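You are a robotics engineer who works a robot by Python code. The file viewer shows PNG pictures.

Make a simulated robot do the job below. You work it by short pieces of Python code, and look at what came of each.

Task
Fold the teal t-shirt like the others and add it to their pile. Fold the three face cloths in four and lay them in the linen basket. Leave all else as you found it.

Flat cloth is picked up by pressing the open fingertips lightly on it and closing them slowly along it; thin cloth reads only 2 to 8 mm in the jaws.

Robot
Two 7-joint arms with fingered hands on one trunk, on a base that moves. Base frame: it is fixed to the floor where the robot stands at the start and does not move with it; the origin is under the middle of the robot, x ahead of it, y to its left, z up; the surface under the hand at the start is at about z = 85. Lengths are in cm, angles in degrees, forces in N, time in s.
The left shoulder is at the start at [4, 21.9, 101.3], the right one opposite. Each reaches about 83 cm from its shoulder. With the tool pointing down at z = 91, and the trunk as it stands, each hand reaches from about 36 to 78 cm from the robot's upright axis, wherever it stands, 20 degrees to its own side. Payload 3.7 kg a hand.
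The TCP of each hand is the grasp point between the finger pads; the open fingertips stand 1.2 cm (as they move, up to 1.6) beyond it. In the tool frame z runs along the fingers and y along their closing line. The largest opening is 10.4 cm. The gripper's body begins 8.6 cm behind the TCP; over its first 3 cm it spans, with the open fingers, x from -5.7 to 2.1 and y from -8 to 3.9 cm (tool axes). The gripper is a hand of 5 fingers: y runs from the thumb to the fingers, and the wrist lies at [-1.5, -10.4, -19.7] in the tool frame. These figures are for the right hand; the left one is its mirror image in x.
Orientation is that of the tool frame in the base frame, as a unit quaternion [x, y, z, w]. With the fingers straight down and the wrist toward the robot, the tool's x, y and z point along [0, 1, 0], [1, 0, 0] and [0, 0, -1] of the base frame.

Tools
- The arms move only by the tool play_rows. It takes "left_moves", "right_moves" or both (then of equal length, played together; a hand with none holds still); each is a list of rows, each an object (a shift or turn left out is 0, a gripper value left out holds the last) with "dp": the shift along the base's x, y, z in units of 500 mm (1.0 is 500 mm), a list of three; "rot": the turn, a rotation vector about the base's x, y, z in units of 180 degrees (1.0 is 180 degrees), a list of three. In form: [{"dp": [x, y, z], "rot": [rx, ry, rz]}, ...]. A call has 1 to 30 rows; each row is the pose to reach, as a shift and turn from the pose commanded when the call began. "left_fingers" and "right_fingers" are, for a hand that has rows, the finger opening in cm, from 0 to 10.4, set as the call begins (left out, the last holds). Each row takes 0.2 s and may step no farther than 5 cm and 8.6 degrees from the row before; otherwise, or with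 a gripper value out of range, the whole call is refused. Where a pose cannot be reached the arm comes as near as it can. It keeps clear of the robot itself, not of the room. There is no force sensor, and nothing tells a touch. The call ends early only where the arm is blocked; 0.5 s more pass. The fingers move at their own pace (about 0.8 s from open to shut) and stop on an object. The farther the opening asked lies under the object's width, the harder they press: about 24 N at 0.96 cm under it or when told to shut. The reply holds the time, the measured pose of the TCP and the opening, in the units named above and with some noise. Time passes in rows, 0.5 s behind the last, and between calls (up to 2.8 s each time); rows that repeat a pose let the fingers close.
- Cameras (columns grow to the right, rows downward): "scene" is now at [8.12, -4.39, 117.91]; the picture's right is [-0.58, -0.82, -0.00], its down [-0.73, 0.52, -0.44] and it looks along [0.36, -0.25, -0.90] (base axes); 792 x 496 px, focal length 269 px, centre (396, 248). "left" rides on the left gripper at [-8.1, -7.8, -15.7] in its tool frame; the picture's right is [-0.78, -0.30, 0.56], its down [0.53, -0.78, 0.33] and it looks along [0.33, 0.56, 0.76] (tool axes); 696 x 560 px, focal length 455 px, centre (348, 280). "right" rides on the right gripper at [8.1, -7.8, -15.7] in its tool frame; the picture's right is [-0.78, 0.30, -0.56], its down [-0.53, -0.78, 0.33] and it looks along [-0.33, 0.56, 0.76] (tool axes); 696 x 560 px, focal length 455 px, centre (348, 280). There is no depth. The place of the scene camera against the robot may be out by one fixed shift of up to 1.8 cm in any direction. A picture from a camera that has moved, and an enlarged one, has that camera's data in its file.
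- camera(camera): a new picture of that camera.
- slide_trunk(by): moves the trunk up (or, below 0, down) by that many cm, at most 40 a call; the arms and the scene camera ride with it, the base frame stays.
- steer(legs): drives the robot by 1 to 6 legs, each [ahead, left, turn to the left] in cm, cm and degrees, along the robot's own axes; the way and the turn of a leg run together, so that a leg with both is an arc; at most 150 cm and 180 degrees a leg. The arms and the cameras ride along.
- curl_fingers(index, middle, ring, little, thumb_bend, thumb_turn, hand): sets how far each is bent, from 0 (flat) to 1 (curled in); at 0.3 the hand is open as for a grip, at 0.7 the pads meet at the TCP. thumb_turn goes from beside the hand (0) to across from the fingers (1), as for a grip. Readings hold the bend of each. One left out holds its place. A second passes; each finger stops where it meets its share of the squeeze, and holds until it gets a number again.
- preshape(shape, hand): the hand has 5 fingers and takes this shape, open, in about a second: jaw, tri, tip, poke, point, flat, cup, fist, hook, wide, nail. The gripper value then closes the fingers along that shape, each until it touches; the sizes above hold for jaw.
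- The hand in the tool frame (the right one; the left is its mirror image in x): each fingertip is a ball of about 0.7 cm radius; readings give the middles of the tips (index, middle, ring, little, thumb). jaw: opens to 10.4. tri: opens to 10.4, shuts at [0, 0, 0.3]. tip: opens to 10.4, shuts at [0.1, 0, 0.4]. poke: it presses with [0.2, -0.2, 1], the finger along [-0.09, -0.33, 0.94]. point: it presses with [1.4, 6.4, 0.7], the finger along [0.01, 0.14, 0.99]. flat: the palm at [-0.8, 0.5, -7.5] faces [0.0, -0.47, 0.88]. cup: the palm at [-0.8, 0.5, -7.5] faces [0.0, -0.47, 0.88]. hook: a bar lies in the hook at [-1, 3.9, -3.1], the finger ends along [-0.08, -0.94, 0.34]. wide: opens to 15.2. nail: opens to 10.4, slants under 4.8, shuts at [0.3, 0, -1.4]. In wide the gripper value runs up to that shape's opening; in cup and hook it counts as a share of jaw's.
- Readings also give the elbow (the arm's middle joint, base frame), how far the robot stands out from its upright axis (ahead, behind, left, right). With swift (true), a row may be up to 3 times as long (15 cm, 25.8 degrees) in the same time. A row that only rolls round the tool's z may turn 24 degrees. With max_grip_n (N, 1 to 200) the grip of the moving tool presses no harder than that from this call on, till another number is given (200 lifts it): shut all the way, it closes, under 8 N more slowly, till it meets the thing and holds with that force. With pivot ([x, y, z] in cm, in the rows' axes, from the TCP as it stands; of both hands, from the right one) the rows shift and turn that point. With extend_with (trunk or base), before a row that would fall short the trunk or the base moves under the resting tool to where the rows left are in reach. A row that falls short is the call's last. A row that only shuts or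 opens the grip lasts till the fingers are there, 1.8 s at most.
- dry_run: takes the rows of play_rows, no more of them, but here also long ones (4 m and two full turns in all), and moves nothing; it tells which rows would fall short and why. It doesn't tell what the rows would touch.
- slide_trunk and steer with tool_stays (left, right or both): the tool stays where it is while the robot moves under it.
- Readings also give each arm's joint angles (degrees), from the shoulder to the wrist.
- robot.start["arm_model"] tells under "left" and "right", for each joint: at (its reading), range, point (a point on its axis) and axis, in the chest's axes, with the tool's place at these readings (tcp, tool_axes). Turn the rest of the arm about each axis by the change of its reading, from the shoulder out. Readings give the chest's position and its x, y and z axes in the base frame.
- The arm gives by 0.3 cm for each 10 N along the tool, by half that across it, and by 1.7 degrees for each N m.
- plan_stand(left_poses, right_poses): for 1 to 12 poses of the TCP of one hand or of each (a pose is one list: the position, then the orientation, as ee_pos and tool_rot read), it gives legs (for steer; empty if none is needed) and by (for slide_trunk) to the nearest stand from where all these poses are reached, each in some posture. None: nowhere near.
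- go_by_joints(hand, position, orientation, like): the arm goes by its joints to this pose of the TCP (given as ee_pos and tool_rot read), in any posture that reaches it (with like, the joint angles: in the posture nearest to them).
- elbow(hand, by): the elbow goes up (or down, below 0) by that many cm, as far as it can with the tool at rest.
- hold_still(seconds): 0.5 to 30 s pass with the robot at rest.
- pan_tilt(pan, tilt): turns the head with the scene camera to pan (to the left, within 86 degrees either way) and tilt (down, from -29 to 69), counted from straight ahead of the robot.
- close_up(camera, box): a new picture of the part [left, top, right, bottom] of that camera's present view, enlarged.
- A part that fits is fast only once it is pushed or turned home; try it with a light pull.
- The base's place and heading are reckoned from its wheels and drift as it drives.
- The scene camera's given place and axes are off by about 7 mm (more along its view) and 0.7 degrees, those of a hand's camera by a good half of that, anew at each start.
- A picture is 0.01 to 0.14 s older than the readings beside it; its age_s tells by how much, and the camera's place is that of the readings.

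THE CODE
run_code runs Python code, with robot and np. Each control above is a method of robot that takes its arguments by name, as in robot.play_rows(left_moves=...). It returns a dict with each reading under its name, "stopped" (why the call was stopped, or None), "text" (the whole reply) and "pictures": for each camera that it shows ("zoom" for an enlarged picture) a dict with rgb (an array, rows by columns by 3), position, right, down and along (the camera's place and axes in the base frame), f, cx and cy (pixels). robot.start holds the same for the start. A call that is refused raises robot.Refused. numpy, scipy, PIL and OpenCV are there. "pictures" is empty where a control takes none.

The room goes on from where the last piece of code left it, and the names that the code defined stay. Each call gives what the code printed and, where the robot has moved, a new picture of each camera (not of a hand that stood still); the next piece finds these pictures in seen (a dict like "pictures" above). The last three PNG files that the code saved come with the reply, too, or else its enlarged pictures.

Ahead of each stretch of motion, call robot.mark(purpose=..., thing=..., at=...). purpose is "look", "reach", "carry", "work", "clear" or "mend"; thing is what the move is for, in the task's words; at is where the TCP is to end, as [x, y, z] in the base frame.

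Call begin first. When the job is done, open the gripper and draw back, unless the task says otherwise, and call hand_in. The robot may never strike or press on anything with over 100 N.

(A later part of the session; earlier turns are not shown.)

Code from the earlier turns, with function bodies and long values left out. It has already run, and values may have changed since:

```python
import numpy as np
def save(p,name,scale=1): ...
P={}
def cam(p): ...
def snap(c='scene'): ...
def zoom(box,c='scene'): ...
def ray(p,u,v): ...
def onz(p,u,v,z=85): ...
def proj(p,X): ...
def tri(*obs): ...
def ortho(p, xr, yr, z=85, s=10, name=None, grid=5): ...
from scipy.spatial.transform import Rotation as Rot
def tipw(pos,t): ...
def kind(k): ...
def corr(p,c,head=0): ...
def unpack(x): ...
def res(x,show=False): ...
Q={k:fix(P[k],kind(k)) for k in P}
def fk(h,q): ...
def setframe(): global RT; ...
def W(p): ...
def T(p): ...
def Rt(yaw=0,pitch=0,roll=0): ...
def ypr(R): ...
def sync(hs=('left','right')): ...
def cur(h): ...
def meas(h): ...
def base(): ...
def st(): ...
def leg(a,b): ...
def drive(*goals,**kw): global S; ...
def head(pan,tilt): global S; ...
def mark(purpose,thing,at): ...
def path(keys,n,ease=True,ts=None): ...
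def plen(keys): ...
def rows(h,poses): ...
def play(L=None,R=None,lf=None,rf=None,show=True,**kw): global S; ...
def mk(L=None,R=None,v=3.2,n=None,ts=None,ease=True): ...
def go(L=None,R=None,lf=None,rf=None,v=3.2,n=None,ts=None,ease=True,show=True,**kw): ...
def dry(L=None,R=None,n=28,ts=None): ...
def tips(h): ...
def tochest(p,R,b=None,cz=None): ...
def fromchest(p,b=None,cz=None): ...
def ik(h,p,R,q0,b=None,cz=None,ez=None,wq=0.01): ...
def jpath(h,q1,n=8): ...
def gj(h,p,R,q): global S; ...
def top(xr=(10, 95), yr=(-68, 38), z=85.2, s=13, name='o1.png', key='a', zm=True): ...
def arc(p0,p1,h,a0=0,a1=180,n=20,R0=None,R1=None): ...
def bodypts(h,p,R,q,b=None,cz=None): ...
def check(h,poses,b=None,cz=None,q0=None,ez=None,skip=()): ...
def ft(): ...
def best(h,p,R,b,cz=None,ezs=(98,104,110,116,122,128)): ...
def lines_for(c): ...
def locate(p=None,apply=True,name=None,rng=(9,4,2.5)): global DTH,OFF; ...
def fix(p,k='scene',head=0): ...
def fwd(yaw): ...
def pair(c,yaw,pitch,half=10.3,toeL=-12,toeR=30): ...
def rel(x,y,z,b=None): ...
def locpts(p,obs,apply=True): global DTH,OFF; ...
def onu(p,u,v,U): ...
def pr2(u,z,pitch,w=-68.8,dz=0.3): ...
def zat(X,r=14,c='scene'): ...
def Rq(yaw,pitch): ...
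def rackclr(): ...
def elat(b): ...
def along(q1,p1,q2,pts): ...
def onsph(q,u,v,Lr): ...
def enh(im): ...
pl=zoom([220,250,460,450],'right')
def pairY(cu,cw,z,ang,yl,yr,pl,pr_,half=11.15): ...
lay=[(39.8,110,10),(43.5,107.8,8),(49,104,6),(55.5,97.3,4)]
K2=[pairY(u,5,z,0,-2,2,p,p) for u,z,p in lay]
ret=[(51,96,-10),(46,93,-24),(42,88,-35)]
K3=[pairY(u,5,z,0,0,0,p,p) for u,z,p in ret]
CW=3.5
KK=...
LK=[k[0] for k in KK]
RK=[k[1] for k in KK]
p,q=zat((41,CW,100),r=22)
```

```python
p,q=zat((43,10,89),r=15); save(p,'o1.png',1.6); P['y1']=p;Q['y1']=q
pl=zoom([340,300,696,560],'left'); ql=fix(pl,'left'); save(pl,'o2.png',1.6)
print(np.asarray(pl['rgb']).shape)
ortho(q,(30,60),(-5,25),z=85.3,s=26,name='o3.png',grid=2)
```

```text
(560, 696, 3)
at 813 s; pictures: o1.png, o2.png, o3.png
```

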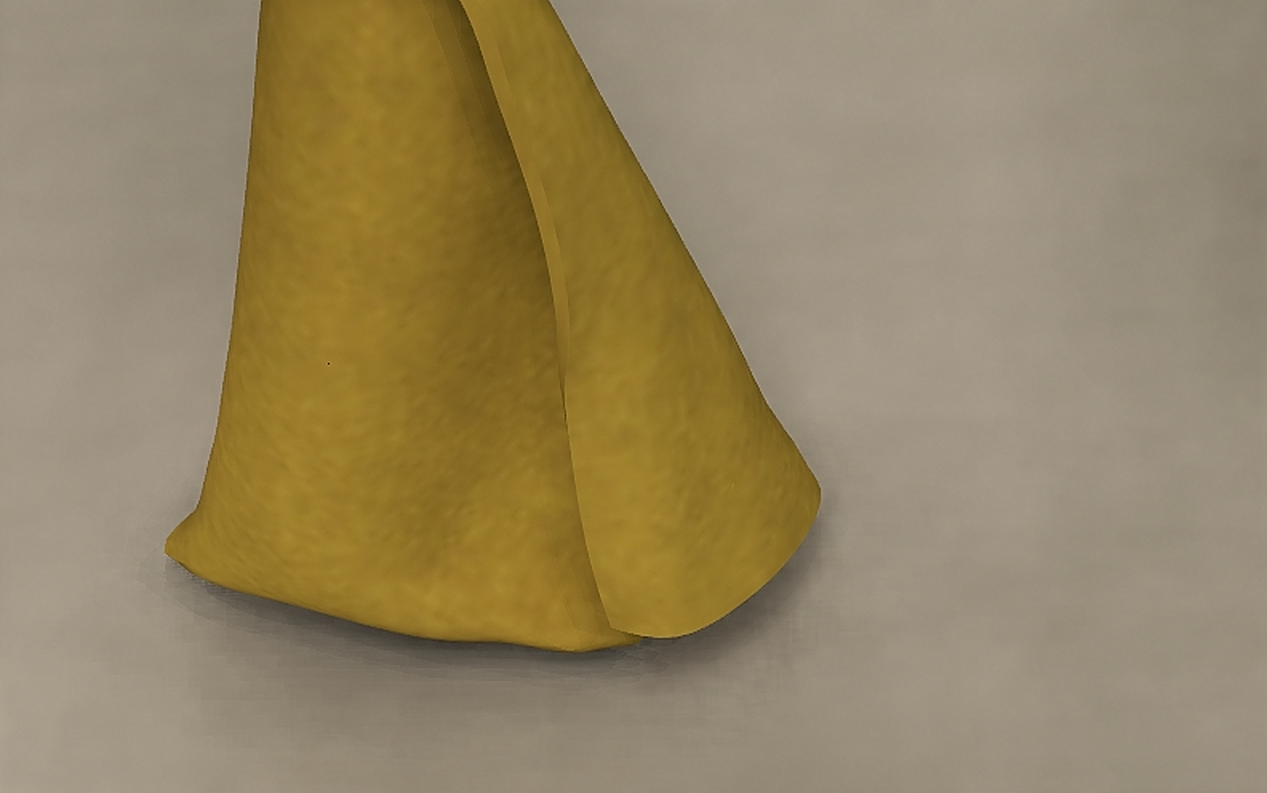

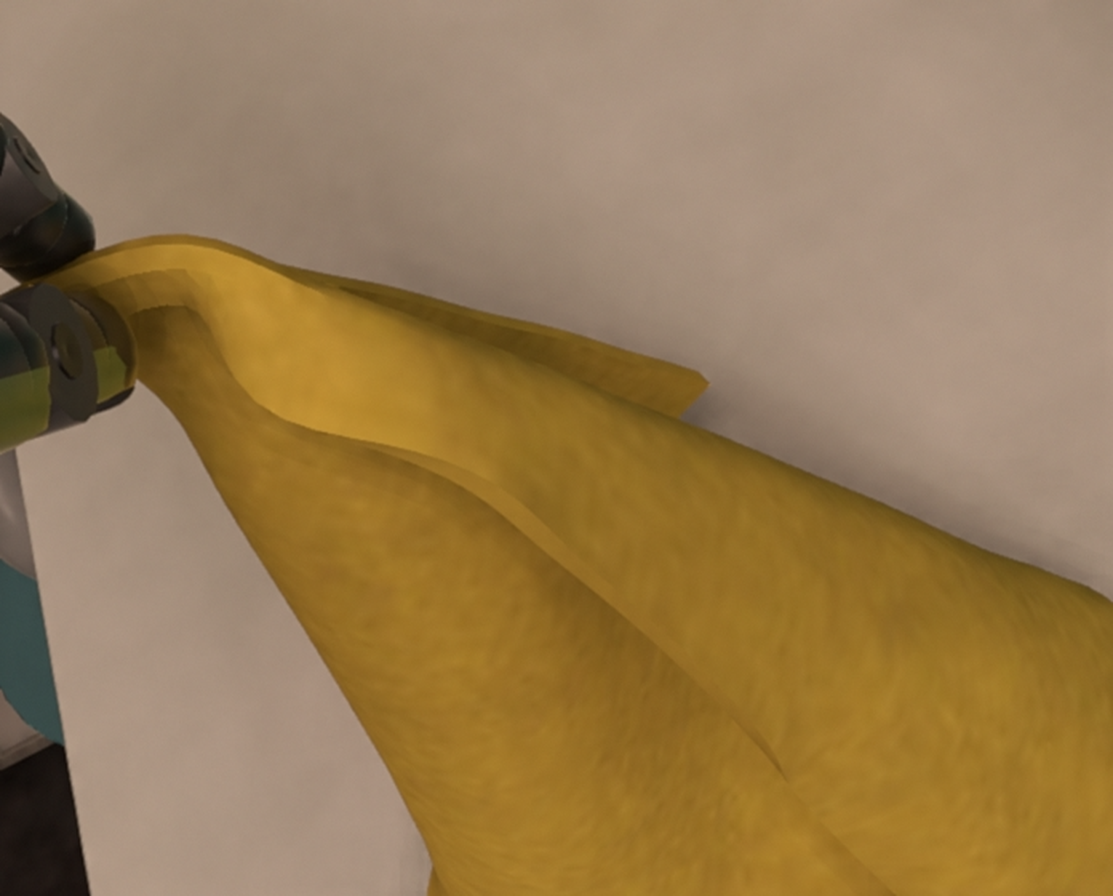

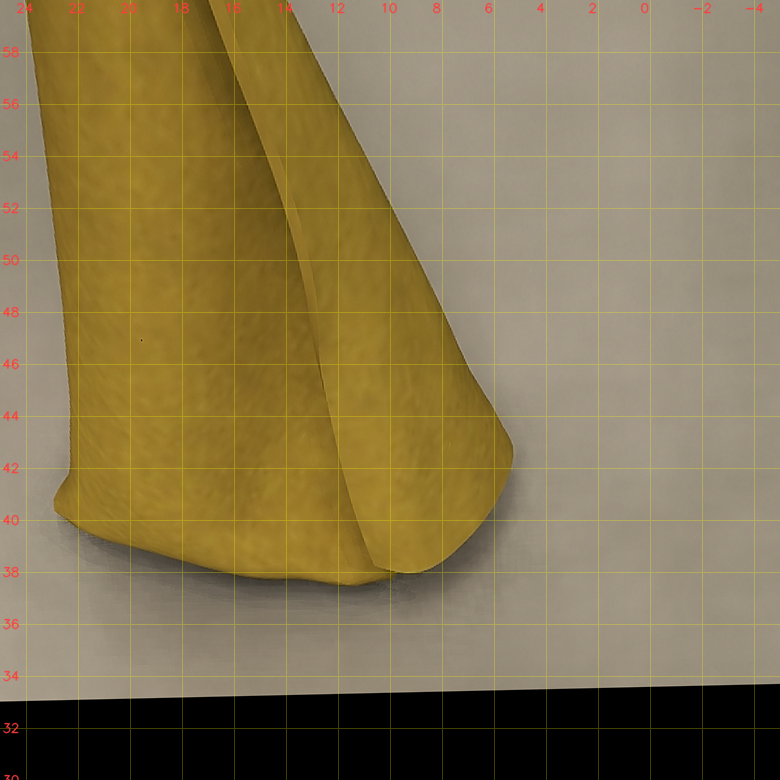

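```python
LK=[((45.5,16.5,108),Rt(-2,13)),((51,20.5,98.5),Rt(-2,8))]
RK=[((39,-7,107),Rt(10,14)),((35,-3,98),Rt(22,9))]
LK=[(np.array(a,float),b) for a,b in LK];RK=[(np.array(a,float),b) for a,b in RK]
check('left',LK);check('right',RK)
mark('mend','yellow face cloth',LK[-1][0])
go(L=LK,R=RK,rf=3.4,n=10,ts=[0,4,10]); ft()
q=top((25,65),(-5,35),z=85.3,s=22,name='o1.png')
p,q=zat((42,13,88),r=16); save(p,'o2.png',1.6)
```

```text
left [ 45.5  16.5 108. ] [-2. 13. -0.] q [103, 43, -101, 119, 48, -72, 82] err 0.0 lim 25 el [20, 46, 128] (np.float64(28.9), 'thumbbase', 'table')
left [51.  20.5 98.5] [-2.  8.  0.] q [94, 43, -106, 102, 45, -57, 75] err 0.0 lim 41 el [21, 46, 123] (np.float64(20.0), 'thumbbase', 'table')
right [ 39.  -7. 107.] [10. 14. -0.] q [45, 27, -36, 133, 24, -106, 44] err 0.0 lim 9 el [20, -32, 103] (np.float64(12.2), 'elbow', 'table')
right [35. -3. 98.] [22.  9.  0.] q [34, 29, -45, 133, 22, -93, 40] err 0.0 lim 11 el [15, -32, 100] (np.float64(8.8), 'elbow', 'table')
t 815.6 stopped None base [-6.7  3.1  0.9] chest z 122.16
  left [51.02 20.54 98.65] cmd [51.  20.5 98.5] [-1.9  8.3 -0.1] gap 0.0 elbow [ 21.  46. 124.] q [94.2, 43.0, -105.8, 103.1, 45.0, -57.1, 75.3]
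  right [35.01 -2.81 98.05] cmd [35. -3. 98.] [22.1  8.6 -0. ] gap 3.14 elbow [ 15. -32.  99.] q [33.9, 27.5, -44.3, 134.0, 21.1, -94.8, 39.9]
   left 0.0 [[-0.11, 0.4, 0.38], [0.87, -0.13, -5.91], [0.01, -1.23, 0.38]] [[51.46, 20.41, 98.33], [50.07, 21.45, 104.48], [49.86, 20.59, 98.1]]
   right 3.14 [[0.04, 2.39, 0.35], [-0.86, -0.34, -4.69], [0.02, -2.4, 0.3]] [[37.23, -1.86, 98.06], [34.36, -4.0, 102.64], [32.84, -3.67, 97.39]]
at 816 s; pictures: scene, right, left, o1.png, o2.png
```

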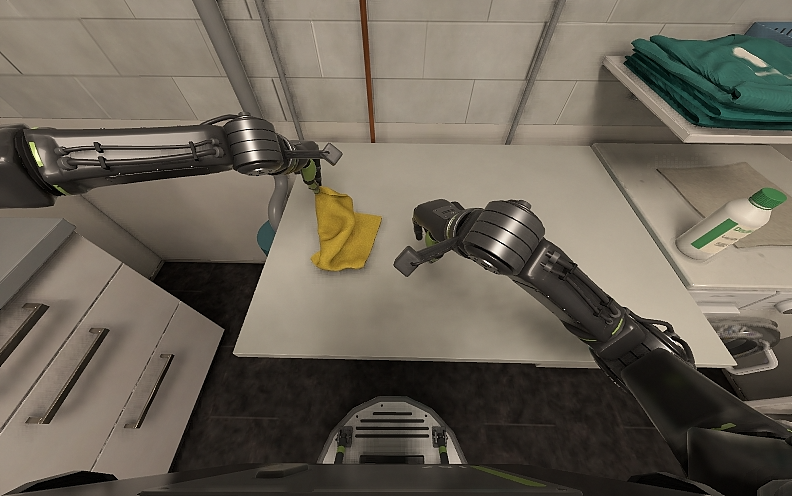

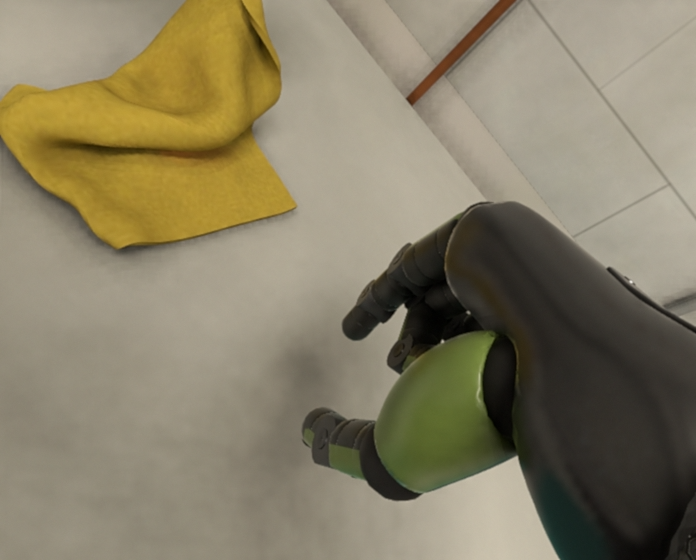

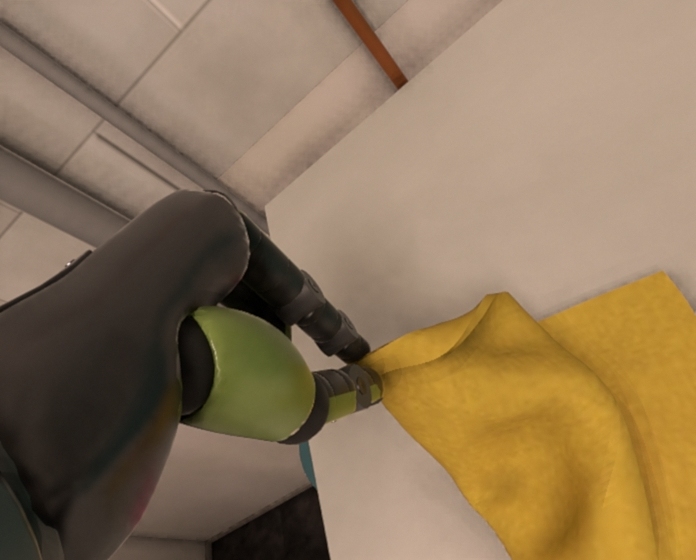

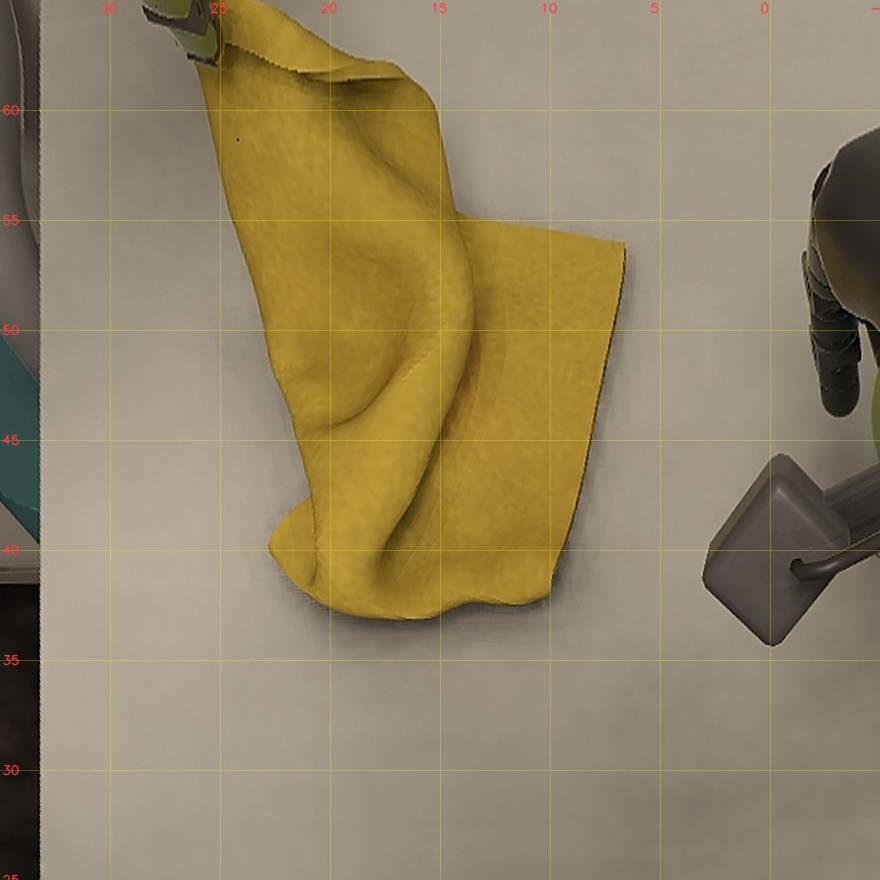

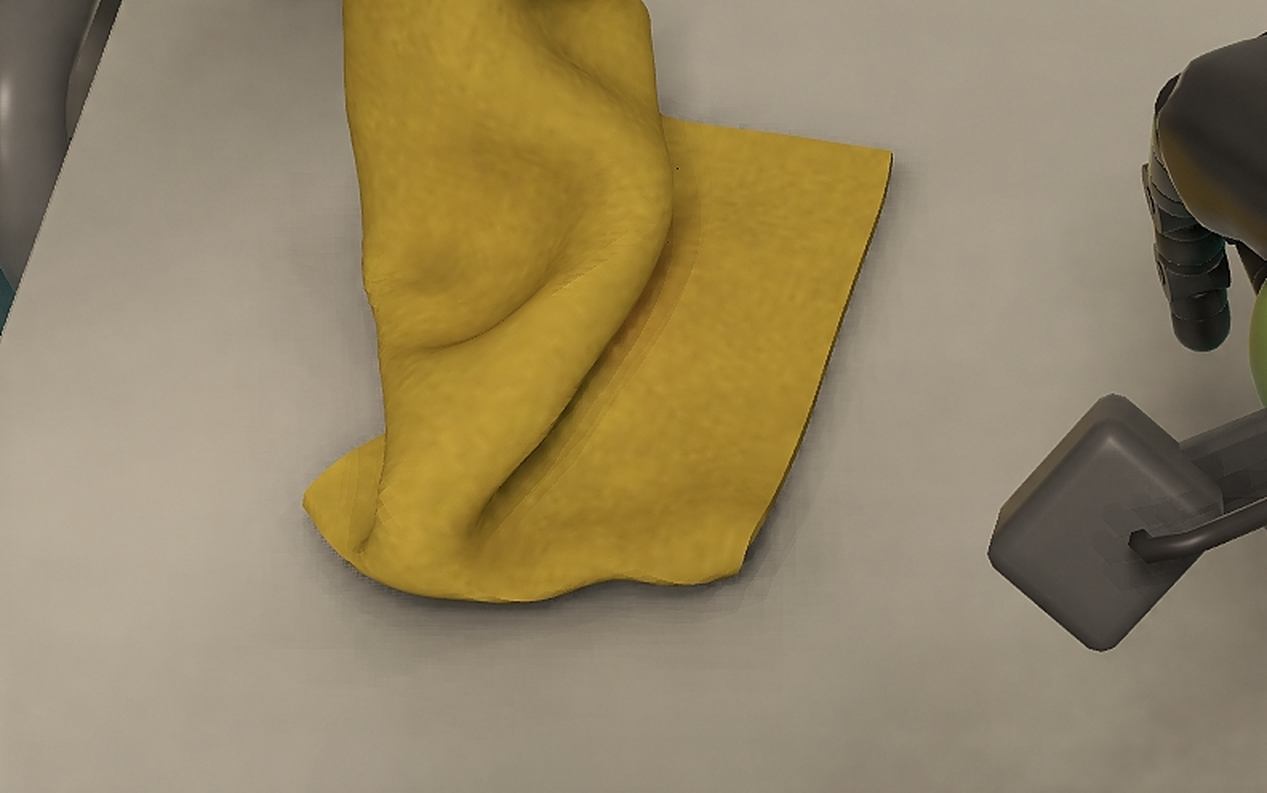

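```python
RK=[((45,2,95),Rt(55,7)),((52.3,7.0,89.3),Rt(80,5))]
RK=[(np.array(a,float),b) for a,b in RK]
check('right',RK+[(np.array((52.7,7.8,86.2)),Rt(80,4)),(np.array((52.7,7.8,86.2)),Rt(80,9))])
dry(R=RK,n=11)
mark('mend','yellow face cloth',(52.7,7.8,86.2))
go(R=RK,n=11); ft()
qr=fix(snap('right'),'right'); ortho(qr,(42,62),(0,20),z=85.3,s=34,name='o1.png',grid=2)
```

```text
right [45.  2. 95.] [55.  7.  0.] q [43, 20, -40, 98, 51, -73, -7] err 0.0 lim 42 el [20, -28, 101] (np.float64(10.3), 'elbow', 'table')
right [52.3  7.  89.3] [80.  5.  0.] q [57, 1, -38, 48, 66, -72, -56] err 0.0 lim 24 el [25, -18, 106] (np.float64(11.1), 'thumbbase', 'table')
right [52.7  7.8 86.2] [80.  4.  0.] q [58, -2, -39, 39, 66, -68, -61] err 0.0 lim 21 el [25, -16, 107] (np.float64(8.1), 'thumbbase', 'table')
right [52.7  7.8 86.2] [80.  9.  0.] q [55, -1, -36, 41, 69, -67, -65] err 0.0 lim 22 el [25, -17, 106] (np.float64(7.5), 'thumbbase', 'table')
every row is in reach
right fingertips at the last pose, as now bent (base frame): [[51.0, 16.2, 89.0], [51.7, 12.9, 93.9], [53.3, 12.5, 94.8], [54.5, 12.3, 95.4], [50.7, 11.4, 88.7]]
t 818.4 stopped None base [-6.7  3.1  0.9] chest z 122.18
  left [50.91 20.41 98.51] cmd [51.  20.5 98.5] [-1.9  8.3 -0.1] gap 0.0 elbow [ 21.  46. 124.] q [94.2, 43.1, -105.8, 103.5, 44.8, -57.4, 75.6]
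  right [52.39  7.06 89.24] cmd [52.3  7.  89.3] [80.   4.6  0.1] gap 3.14 elbow [ 26. -20. 107.] q [59.4, 4.8, -48.1, 49.6, 74.4, -67.5, -53.1]
   left 0.0 [[-0.11, 0.4, 0.38], [0.87, -0.13, -5.91], [0.01, -1.23, 0.38]] [[51.36, 20.28, 98.19], [49.96, 21.32, 104.34], [49.75, 20.46, 97.96]]
   right 3.14 [[0.04, 2.39, 0.35], [-0.86, -0.34, -4.69], [0.02, -2.4, 0.3]] [[52.77, 9.44, 89.08], [53.12, 6.2, 93.89], [51.96, 4.73, 88.75]]
at 818 s; pictures: scene, right, o1.png
```

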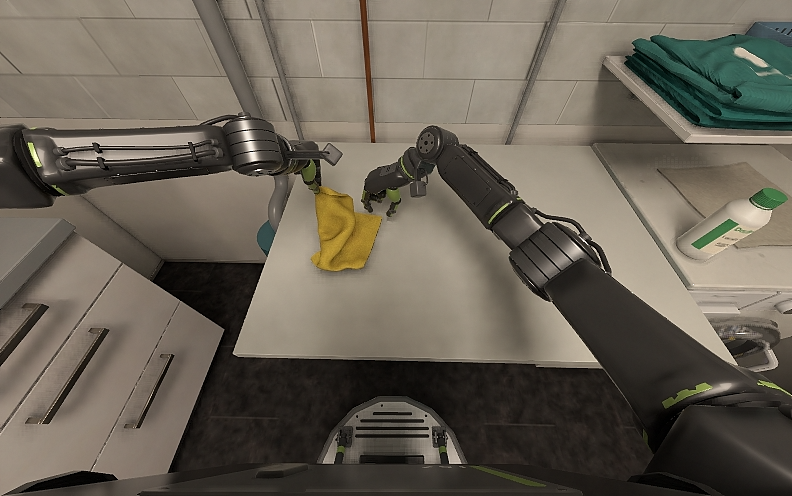

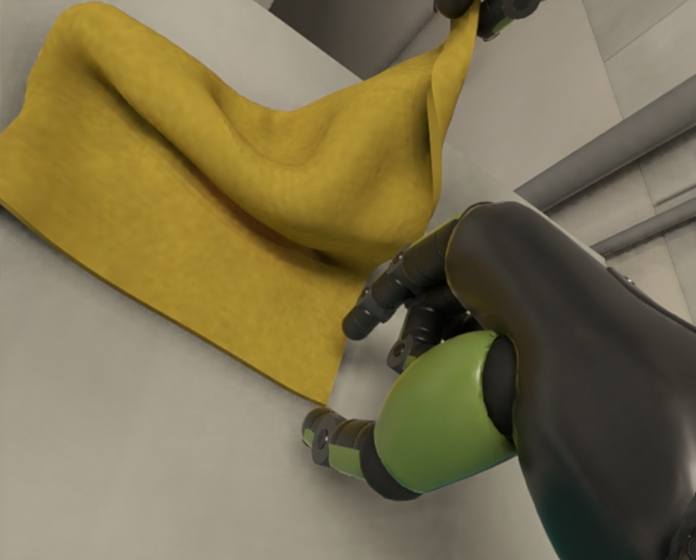

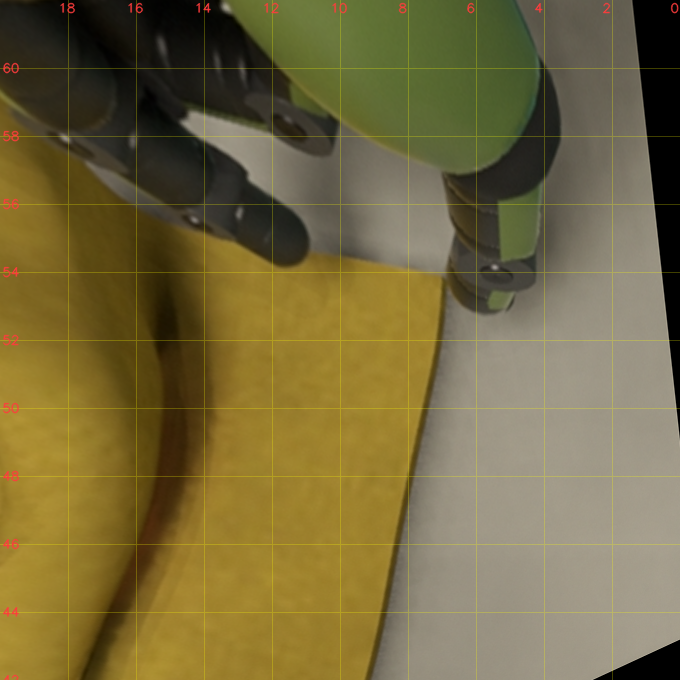

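```python
go(R=[((52.3,8.3,86.2),Rt(80,4))],n=4,rf=3.7); ft()
go(R=[((52.3,8.3,86.2),Rt(80,9))],n=7,ease=False,rf=0,max_grip_n=7.5,show=False)
go(R=[((52.3,8.3,86.8),Rt(80,9))],n=2); ft()
pl=zoom([220,250,460,450],'right'); save(pl,'o1.png',1.4)
p,q=zat((52.3,8.3,86.5),r=7); save(p,'o2.png',1.4)
```

```text
t 819.6 stopped None base [-6.7  3.1  0.9] chest z 122.16
  left [50.88 20.4  98.55] cmd [51.  20.5 98.5] [-1.9  8.3 -0.1] gap 0.0 elbow [ 21.  46. 123.] q [94.2, 43.1, -105.8, 103.3, 44.9, -57.3, 75.5]
  right [52.35  8.51 86.39] cmd [52.3  8.3 86.2] [79.9  4.  -0.1] gap 3.54 elbow [ 26. -17. 107.] q [59.0, 0.9, -48.5, 42.6, 73.5, -64.5, -56.8]
   left 0.0 [[-0.11, 0.4, 0.38], [0.87, -0.13, -5.91], [0.01, -1.23, 0.38]] [[51.33, 20.28, 98.23], [49.93, 21.31, 104.38], [49.72, 20.45, 98.0]]
   right 3.54 [[0.04, 2.49, 0.35], [-0.86, -0.34, -4.69], [-0.02, -2.84, 0.35]] [[52.76, 10.98, 86.22], [53.07, 7.7, 91.05], [51.88, 5.74, 85.84]]
t 822.6 stopped None base [-6.7  3.1  0.9] chest z 122.14
  left [50.92 20.44 98.5 ] cmd [51.  20.5 98.5] [-1.9  8.3 -0.1] gap 0.0 elbow [ 21.  46. 123.] q [94.2, 43.1, -105.8, 103.4, 44.9, -57.3, 75.6]
  right [52.14  8.53 86.65] cmd [52.3  8.3 86.8] [80.   8.9 -0.1] gap 0.0 elbow [ 25. -18. 106.] q [56.3, 2.9, -45.8, 46.0, 76.1, -63.3, -59.4]
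   left 0.0 [[-0.11, 0.4, 0.38], [0.87, -0.13, -5.91], [0.01, -1.23, 0.38]] [[51.37, 20.31, 98.18], [49.98, 21.35, 104.33], [49.76, 20.49, 97.95]]
   right 0.0 [[0.22, 0.39, 0.49], [-0.83, -0.26, -5.84], [-0.01, -1.28, 0.33]] [[52.0, 9.03, 86.23], [52.74, 7.24, 92.38], [51.93, 7.34, 86.12]]
at 823 s; pictures: scene, right, o1.png, o2.png
```

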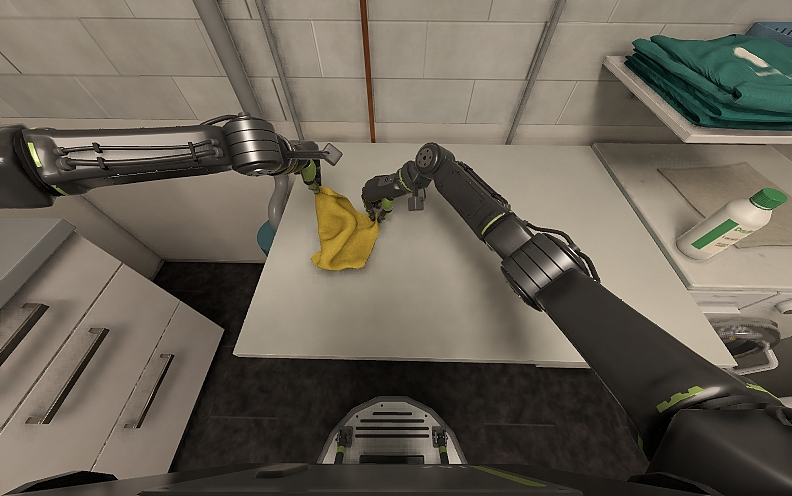

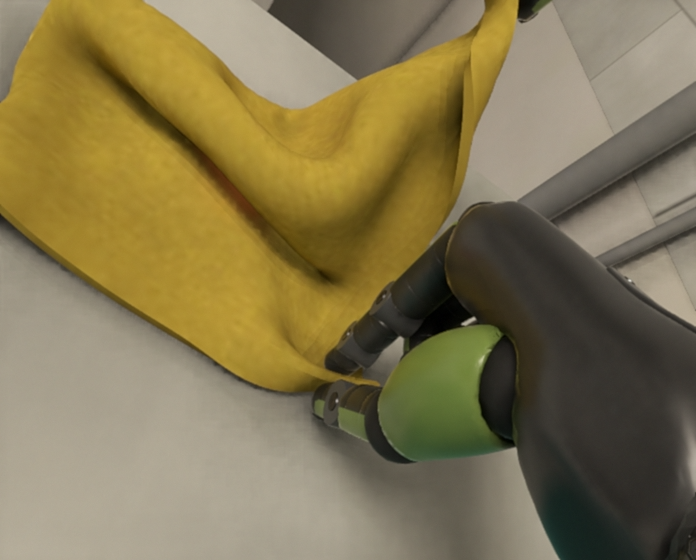

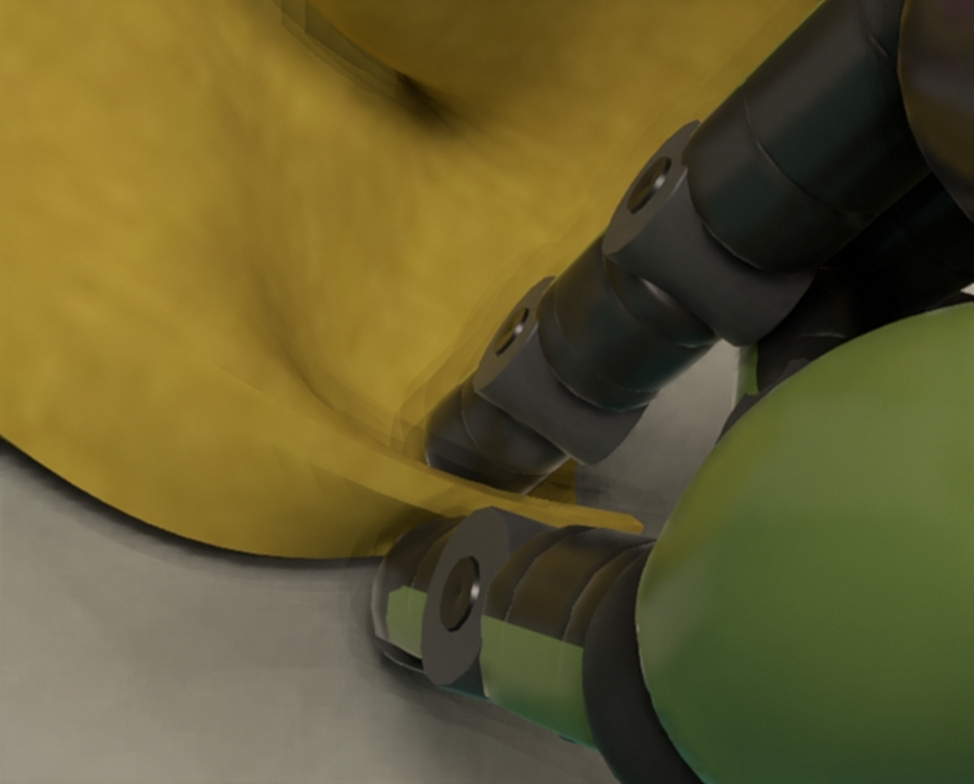

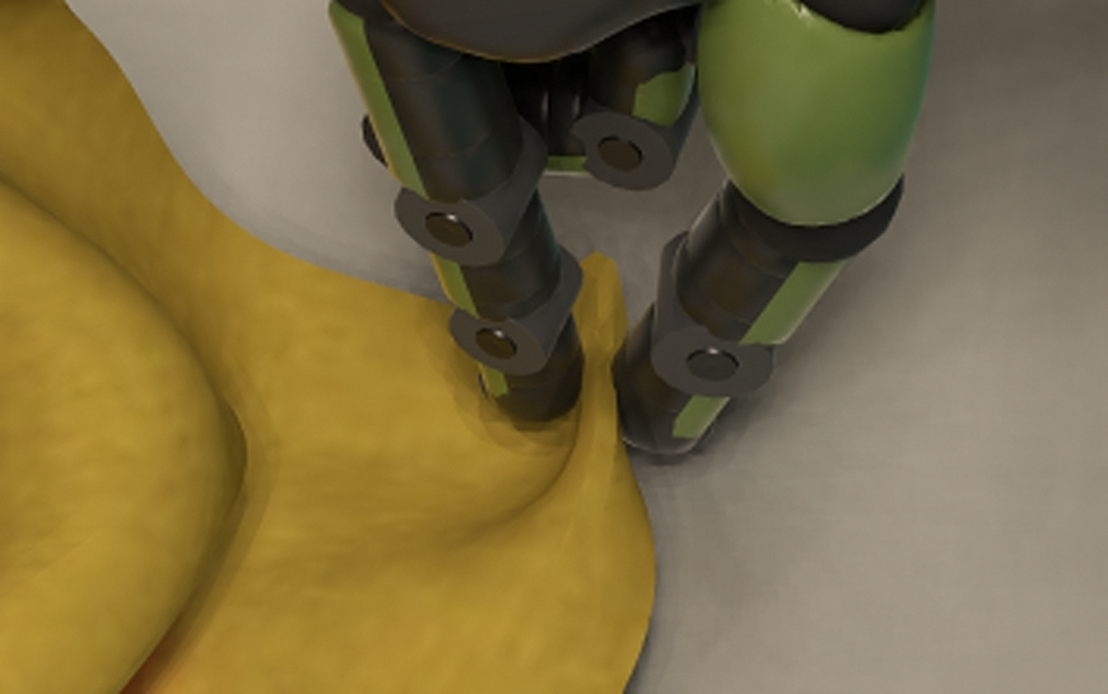

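```python
def pY(u,z,pl,tr,cw=3.5,half=10.35,yr=80,du=0,dz=0,yl=-2):
    return (np.array([u,cw+half,z]),Rt(yl,pl)),(np.array([u+du,cw-half,z+dz]),Rq(yr,tr)*Rot.from_euler('x',0,degrees=True))
print(ypr(Rq(80,30)))
KK=[((np.array([49.5,19.5,101.5]),Rt(-2,10)),(np.array([50.5,5,93]),Rq(80,8))),pY(45.5,106,13,22,cw=6.5,dz=-1.5,half=10),pY(42,112.5,16,35)]
K2=[pY(u,z,p,35) for u,z,p in [(42.8,110,14),(46.5,107.8,10),(52,104,7),(58.5,97.3,4)]]
K3=[pY(u,z,p,38) for u,z,p in [(54,96,-10),(49,93,-24),(45,88,-35)]]
check('left',[k[0] for k in KK+K2+K3]);check('right',[k[1] for k in KK+K2+K3])
dry(L=[k[0] for k in KK],R=[k[1] for k in KK],n=14)
```

```text
[ 81.3   5.  -29.6]
left [ 49.5  19.5 101.5] [-2. 10. -0.] q [97, 44, -105, 108, 45, -61, 77] err 0.0 lim 36 el [21, 46, 125] (np.float64(22.7), 'thumbbase', 'table')
left [ 45.5  16.5 106. ] [-2. 13. -0.] q [101, 43, -102, 119, 45, -71, 84] err 0.0 lim 25 el [21, 46, 127] (np.float64(26.9), 'thumbbase', 'table')
left [ 42.   13.8 112.5] [-2. 16.  0.] q [109, 41, -97, 125, 51, -80, 87] err 0.0 lim 19 el [21, 45, 130] (np.float64(33.0), 'thumbbase', 'table')
left [ 42.8  13.8 110. ] [-2. 14.  0.] q [106, 40, -99, 123, 50, -78, 87] err 0.0 lim 21 el [21, 44, 129] (np.float64(30.7), 'thumbbase', 'table')
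left [ 46.5  13.8 107.8] [-2. 10. -0.] q [103, 37, -100, 113, 53, -72, 81] err 0.0 lim 31 el [22, 43, 128] (np.float64(29.0), 'thumbbase', 'table')
left [ 52.   13.8 104. ] [-2.  7.  0.] q [98, 32, -101, 97, 54, -65, 74] err 0.0 lim 46 el [24, 41, 126] (np.float64(25.6), 'thumbbase', 'table')
left [58.5 13.8 97.3] [-2.  4. -0.] q [90, 24, -102, 75, 57, -54, 63] err 0.0 lim 45 el [27, 36, 122] (np.float64(19.2), 'thumbbase', 'table')
left [54.  13.8 96. ] [ -2. -10.   0.] q [90, 23, -100, 73, 71, -63, 54] err 0.0 lim 46 el [27, 36, 122] (np.float64(18.6), 'palm', 'table')
left [49.  13.8 93. ] [ -2. -24.  -0.] q [87, 22, -99, 71, 81, -71, 49] err 0.0 lim 44 el [27, 36, 121] (np.float64(14.7), 'palm', 'table')
left [45.  13.8 88. ] [ -2. -35.  -0.] q [82, 20, -100, 67, 86, -74, 45] err 0.0 lim 41 el [27, 35, 118] (np.float64(8.5), 'palm', 'table')
right [50.5  5.  93. ] [80.1  1.4 -7.9] q [57, 12, -49, 70, 66, -70, -42] err 0.0 lim 35 el [25, -23, 106] (np.float64(15.1), 'thumbbase', 'table')
right [ 45.5  -3.5 104.5] [ 80.7   3.7 -21.7] q [55, 31, -41, 105, 66, -77, -33] err 0.0 lim 38 el [22, -33, 108] (np.float64(16.6), 'elbow', 'table')
right [ 42.   -6.8 112.5] [ 81.8   5.7 -34.6] q [57, 39, -34, 122, 66, -79, -29] err 0.0 lim 22 el [20, -37, 110] (np.float64(18.7), 'elbow', 'table')
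right [ 42.8  -6.8 110. ] [ 81.8   5.7 -34.6] q [53, 39, -35, 121, 63, -76, -31] err 0.0 lim 23 el [19, -38, 108] (np.float64(17.4), 'elbow', 'table')
right [ 46.5  -6.8 107.8] [ 81.8   5.7 -34.6] q [52, 37, -37, 113, 62, -72, -37] err 0.0 lim 31 el [20, -37, 108] (np.float64(16.7), 'elbow', 'table')
right [ 52.   -6.8 104. ] [ 81.8   5.7 -34.6] q [52, 33, -39, 99, 62, -65, -47] err 0.0 lim 45 el [21, -35, 107] (np.float64(15.8), 'elbow', 'table')
right [58.5 -6.8 97.3] [ 81.8   5.7 -34.6] q [52, 26, -41, 78, 64, -56, -63] err 0.0 lim 49 el [22, -31, 106] (np.float64(14.7), 'elbow', 'table')
right [54.  -6.8 96. ] [ 82.1   6.1 -37.6] q [44, 31, -40, 92, 58, -54, -57] err 0.0 lim 52 el [18, -34, 103] (np.float64(12.2), 'elbow', 'table')
right [49.  -6.8 93. ] [ 82.1   6.1 -37.6] q [35, 35, -40, 103, 53, -51, -52] err 0.0 lim 41 el [15, -35, 101] (np.float64(10.5), 'elbow', 'table')
right [45.  -6.8 88. ] [ 82.1   6.1 -37.6] q [25, 36, -40, 107, 47, -45, -50] err 0.0 lim 37 el [11, -36, 99] (np.float64(6.6), 'cam', 'table')
every row is in reach
left fingertips at the last pose, as now bent (base frame): [[40.3, 19.0, 112.3], [37.9, 19.7, 118.2], [37.4, 21.4, 118.8], [37.0, 22.5, 119.2], [38.8, 19.0, 111.9]]
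right fingertips at the last pose, as now bent (base frame): [[42.5, -0.9, 112.0], [39.8, -2.1, 117.7], [40.7, -2.5, 119.1], [41.4, -2.7, 120.2], [42.6, -2.6, 112.0]]
at 823 s; pictures: scene
```

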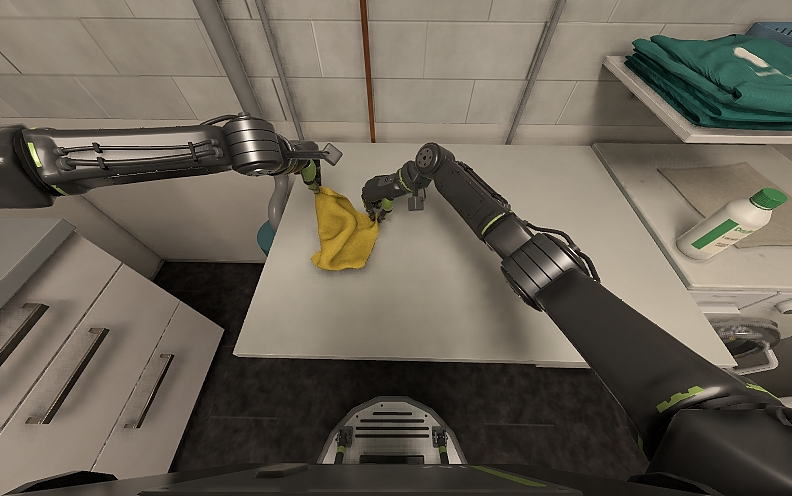

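```python
KK=[((np.array([49.5,19.5,101.5]),Rt(-2,10)),(np.array([50.5,5,93]),Rq(81,8))),pY(45.5,106.3,13,22,cw=6.5,dz=-1.8,half=9.8,yr=83),pY(42,112.7,16,35,half=10.2,yr=85)]
mark('work','yellow face cloth',KK[-1][1][0])
go(L=[k[0] for k in KK],R=[k[1] for k in KK],n=15,ts=[0,8,21,31]); ft()
p,q=zat((42,3.5,100),r=22); save(p,'o1.png',1.6)
```

```text
t 826.2 stopped None base [-6.7  3.1  0.9] chest z 122.32
  left [ 42.19  13.46 112.83] cmd [ 42.   13.7 112.7] [-2.1 15.8  0.1] gap 0.0 elbow [ 20.  44. 131.] q [109.4, 40.3, -97.1, 125.5, 52.2, -80.2, 87.4]
  right [ 41.84  -6.72 112.56] cmd [ 42.   -6.7 112.7] [ 85.8   2.6 -34.8] gap 0.0 elbow [ 21. -38. 112.] q [61.0, 40.8, -38.2, 120.8, 69.8, -78.4, -31.4]
   left 0.0 [[-0.11, 0.4, 0.38], [0.87, -0.13, -5.91], [0.01, -1.23, 0.38]] [[42.67, 13.34, 112.57], [40.48, 14.39, 118.48], [41.11, 13.51, 112.13]]
   right 0.0 [[0.22, 0.39, 0.49], [-0.84, -0.25, -5.86], [-0.01, -1.28, 0.33]] [[41.97, -6.31, 112.05], [39.16, -7.02, 117.84], [41.94, -8.0, 112.24]]
at 827 s; pictures: scene, right, left, o1.png
```

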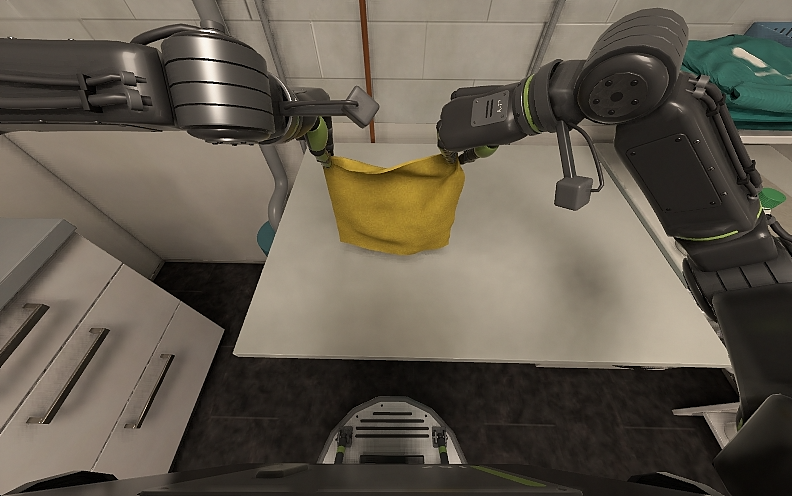

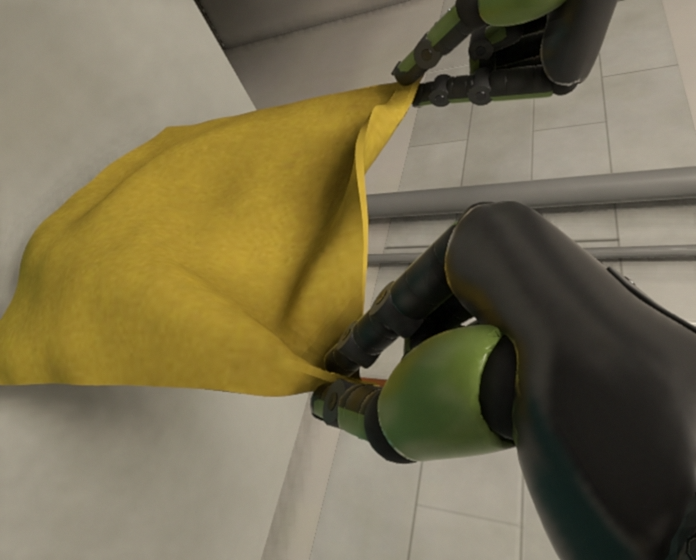

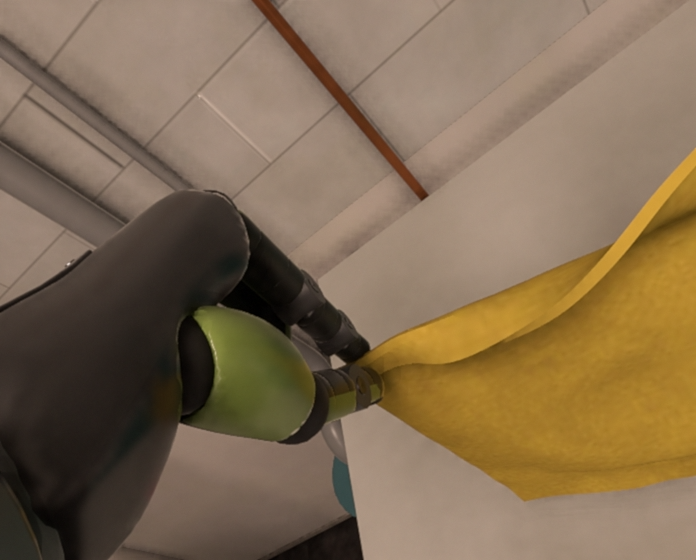

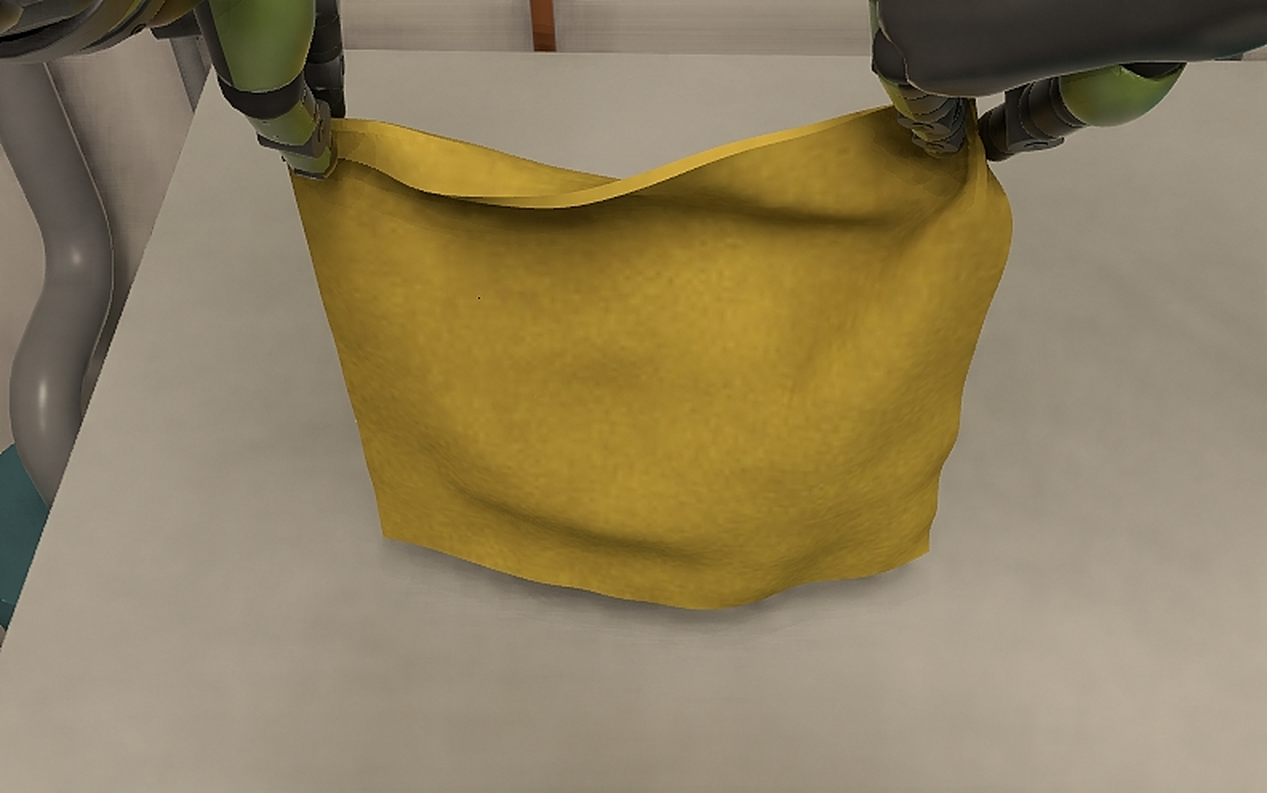

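```python
p,q=zat((42,3.5,100),r=22); save(p,'o1.png',1.6)
pl=snap('left');ql=fix(pl,'left');pr=snap('right');qr=fix(pr,'right');save(pl,'o2.png',1);save(pr,'o3.png',1)
print(tri((q,384/1.6,537/1.6),(ql,525,499),(qr,165,128)))
for z in (87,88,89,90): print(z,np.round(onz(q,929/1.6,551/1.6,z),1),np.round(onz(q,710/1.6,609/1.6,z),1))
```

```text
(array([42.9, 15.1, 89.3]), [0.29, 0.08, 0.36])
87 [ 44.8 -10.1  87. ] [41.2  0.3 87. ]
88 [44.  -9.9 88. ] [40.5  0.3 88. ]
89 [43.2 -9.7 89. ] [39.8  0.3 89. ]
90 [42.5 -9.4 90. ] [39.1  0.3 90. ]
at 829 s; pictures: o1.png, o2.png, o3.png
```

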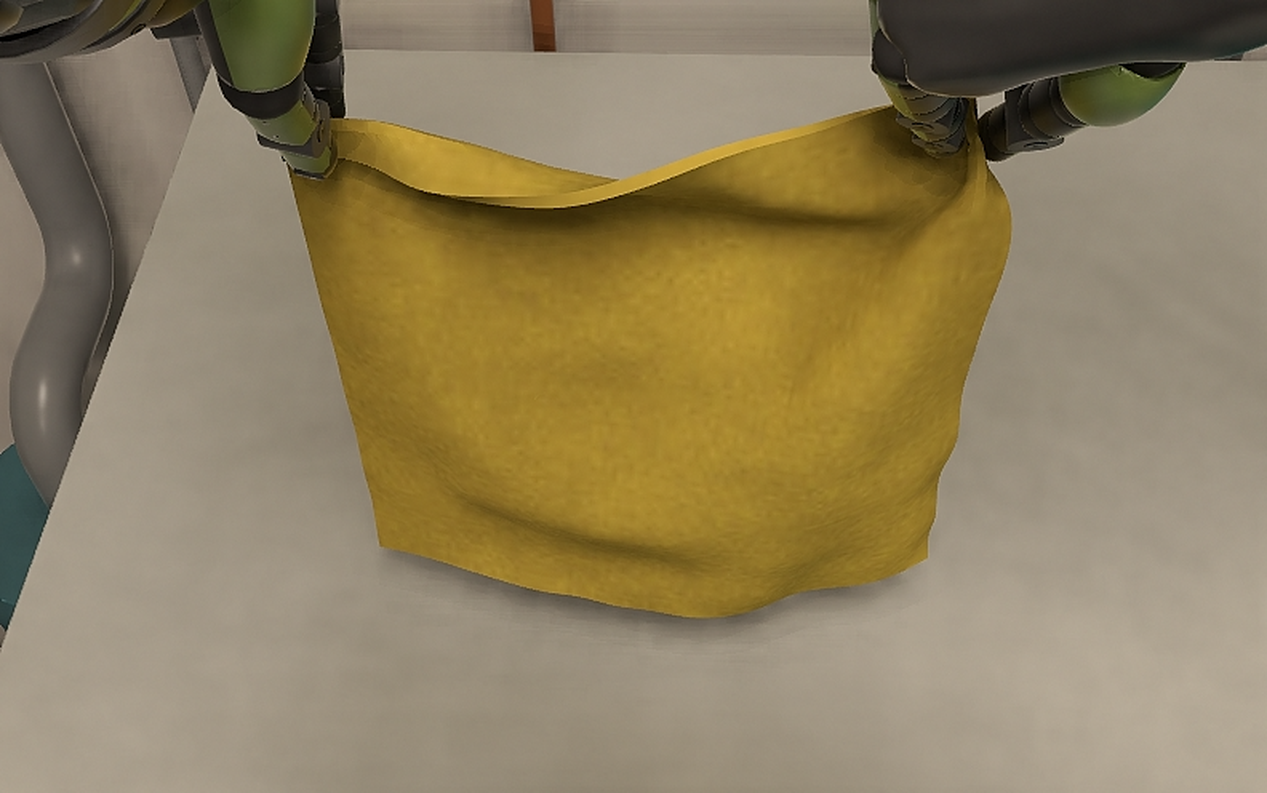

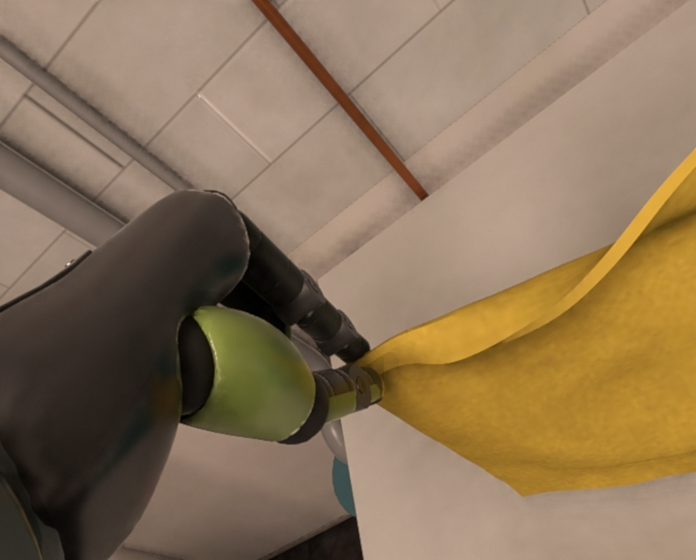

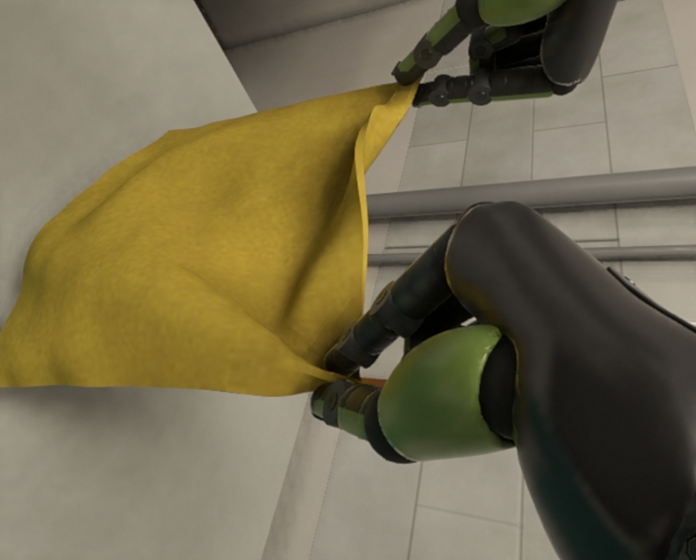

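```python
K2=[pY(u,z,p,35,half=10.25,yr=85,dz=0.3) for u,z,p in [(42.8,110,14),(46.5,107.8,10),(52,104,7),(58.5,97.3,4)]]
mark('work','yellow face cloth',K2[-1][1][0])
go(L=[k[0] for k in K2],R=[k[1] for k in K2],n=12); ft()
q=top((32,68),(-16,22),z=85.3,s=24,name='o1.png')
p,q=zat((50,3.5,89),r=20); save(p,'o2.png',1.6)
```

```text
t 832.7 stopped None base [-6.7  3.1  0.9] chest z 122.39
  left [58.49 13.61 97.3 ] cmd [58.5  13.75 97.3 ] [-2.2  4.1 -0.1] gap 0.0 elbow [ 27.  37. 122.] q [90.7, 23.7, -102.5, 75.8, 56.3, -54.5, 64.2]
  right [58.52 -6.51 97.39] cmd [58.5  -6.75 97.6 ] [ 85.8   2.6 -34.8] gap 0.0 elbow [ 23. -32. 107.] q [55.6, 26.8, -45.3, 77.3, 67.8, -56.9, -65.7]
   left 0.0 [[-0.11, 0.4, 0.38], [0.87, -0.13, -5.91], [0.01, -1.23, 0.38]] [[58.91, 13.48, 96.95], [57.97, 14.51, 103.18], [57.29, 13.66, 96.83]]
   right 0.0 [[0.22, 0.39, 0.49], [-0.84, -0.25, -5.86], [-0.01, -1.28, 0.33]] [[58.65, -6.11, 96.88], [55.84, -6.81, 102.67], [58.63, -7.79, 97.07]]
at 835 s; pictures: scene, right, left, o1.png, o2.png
```

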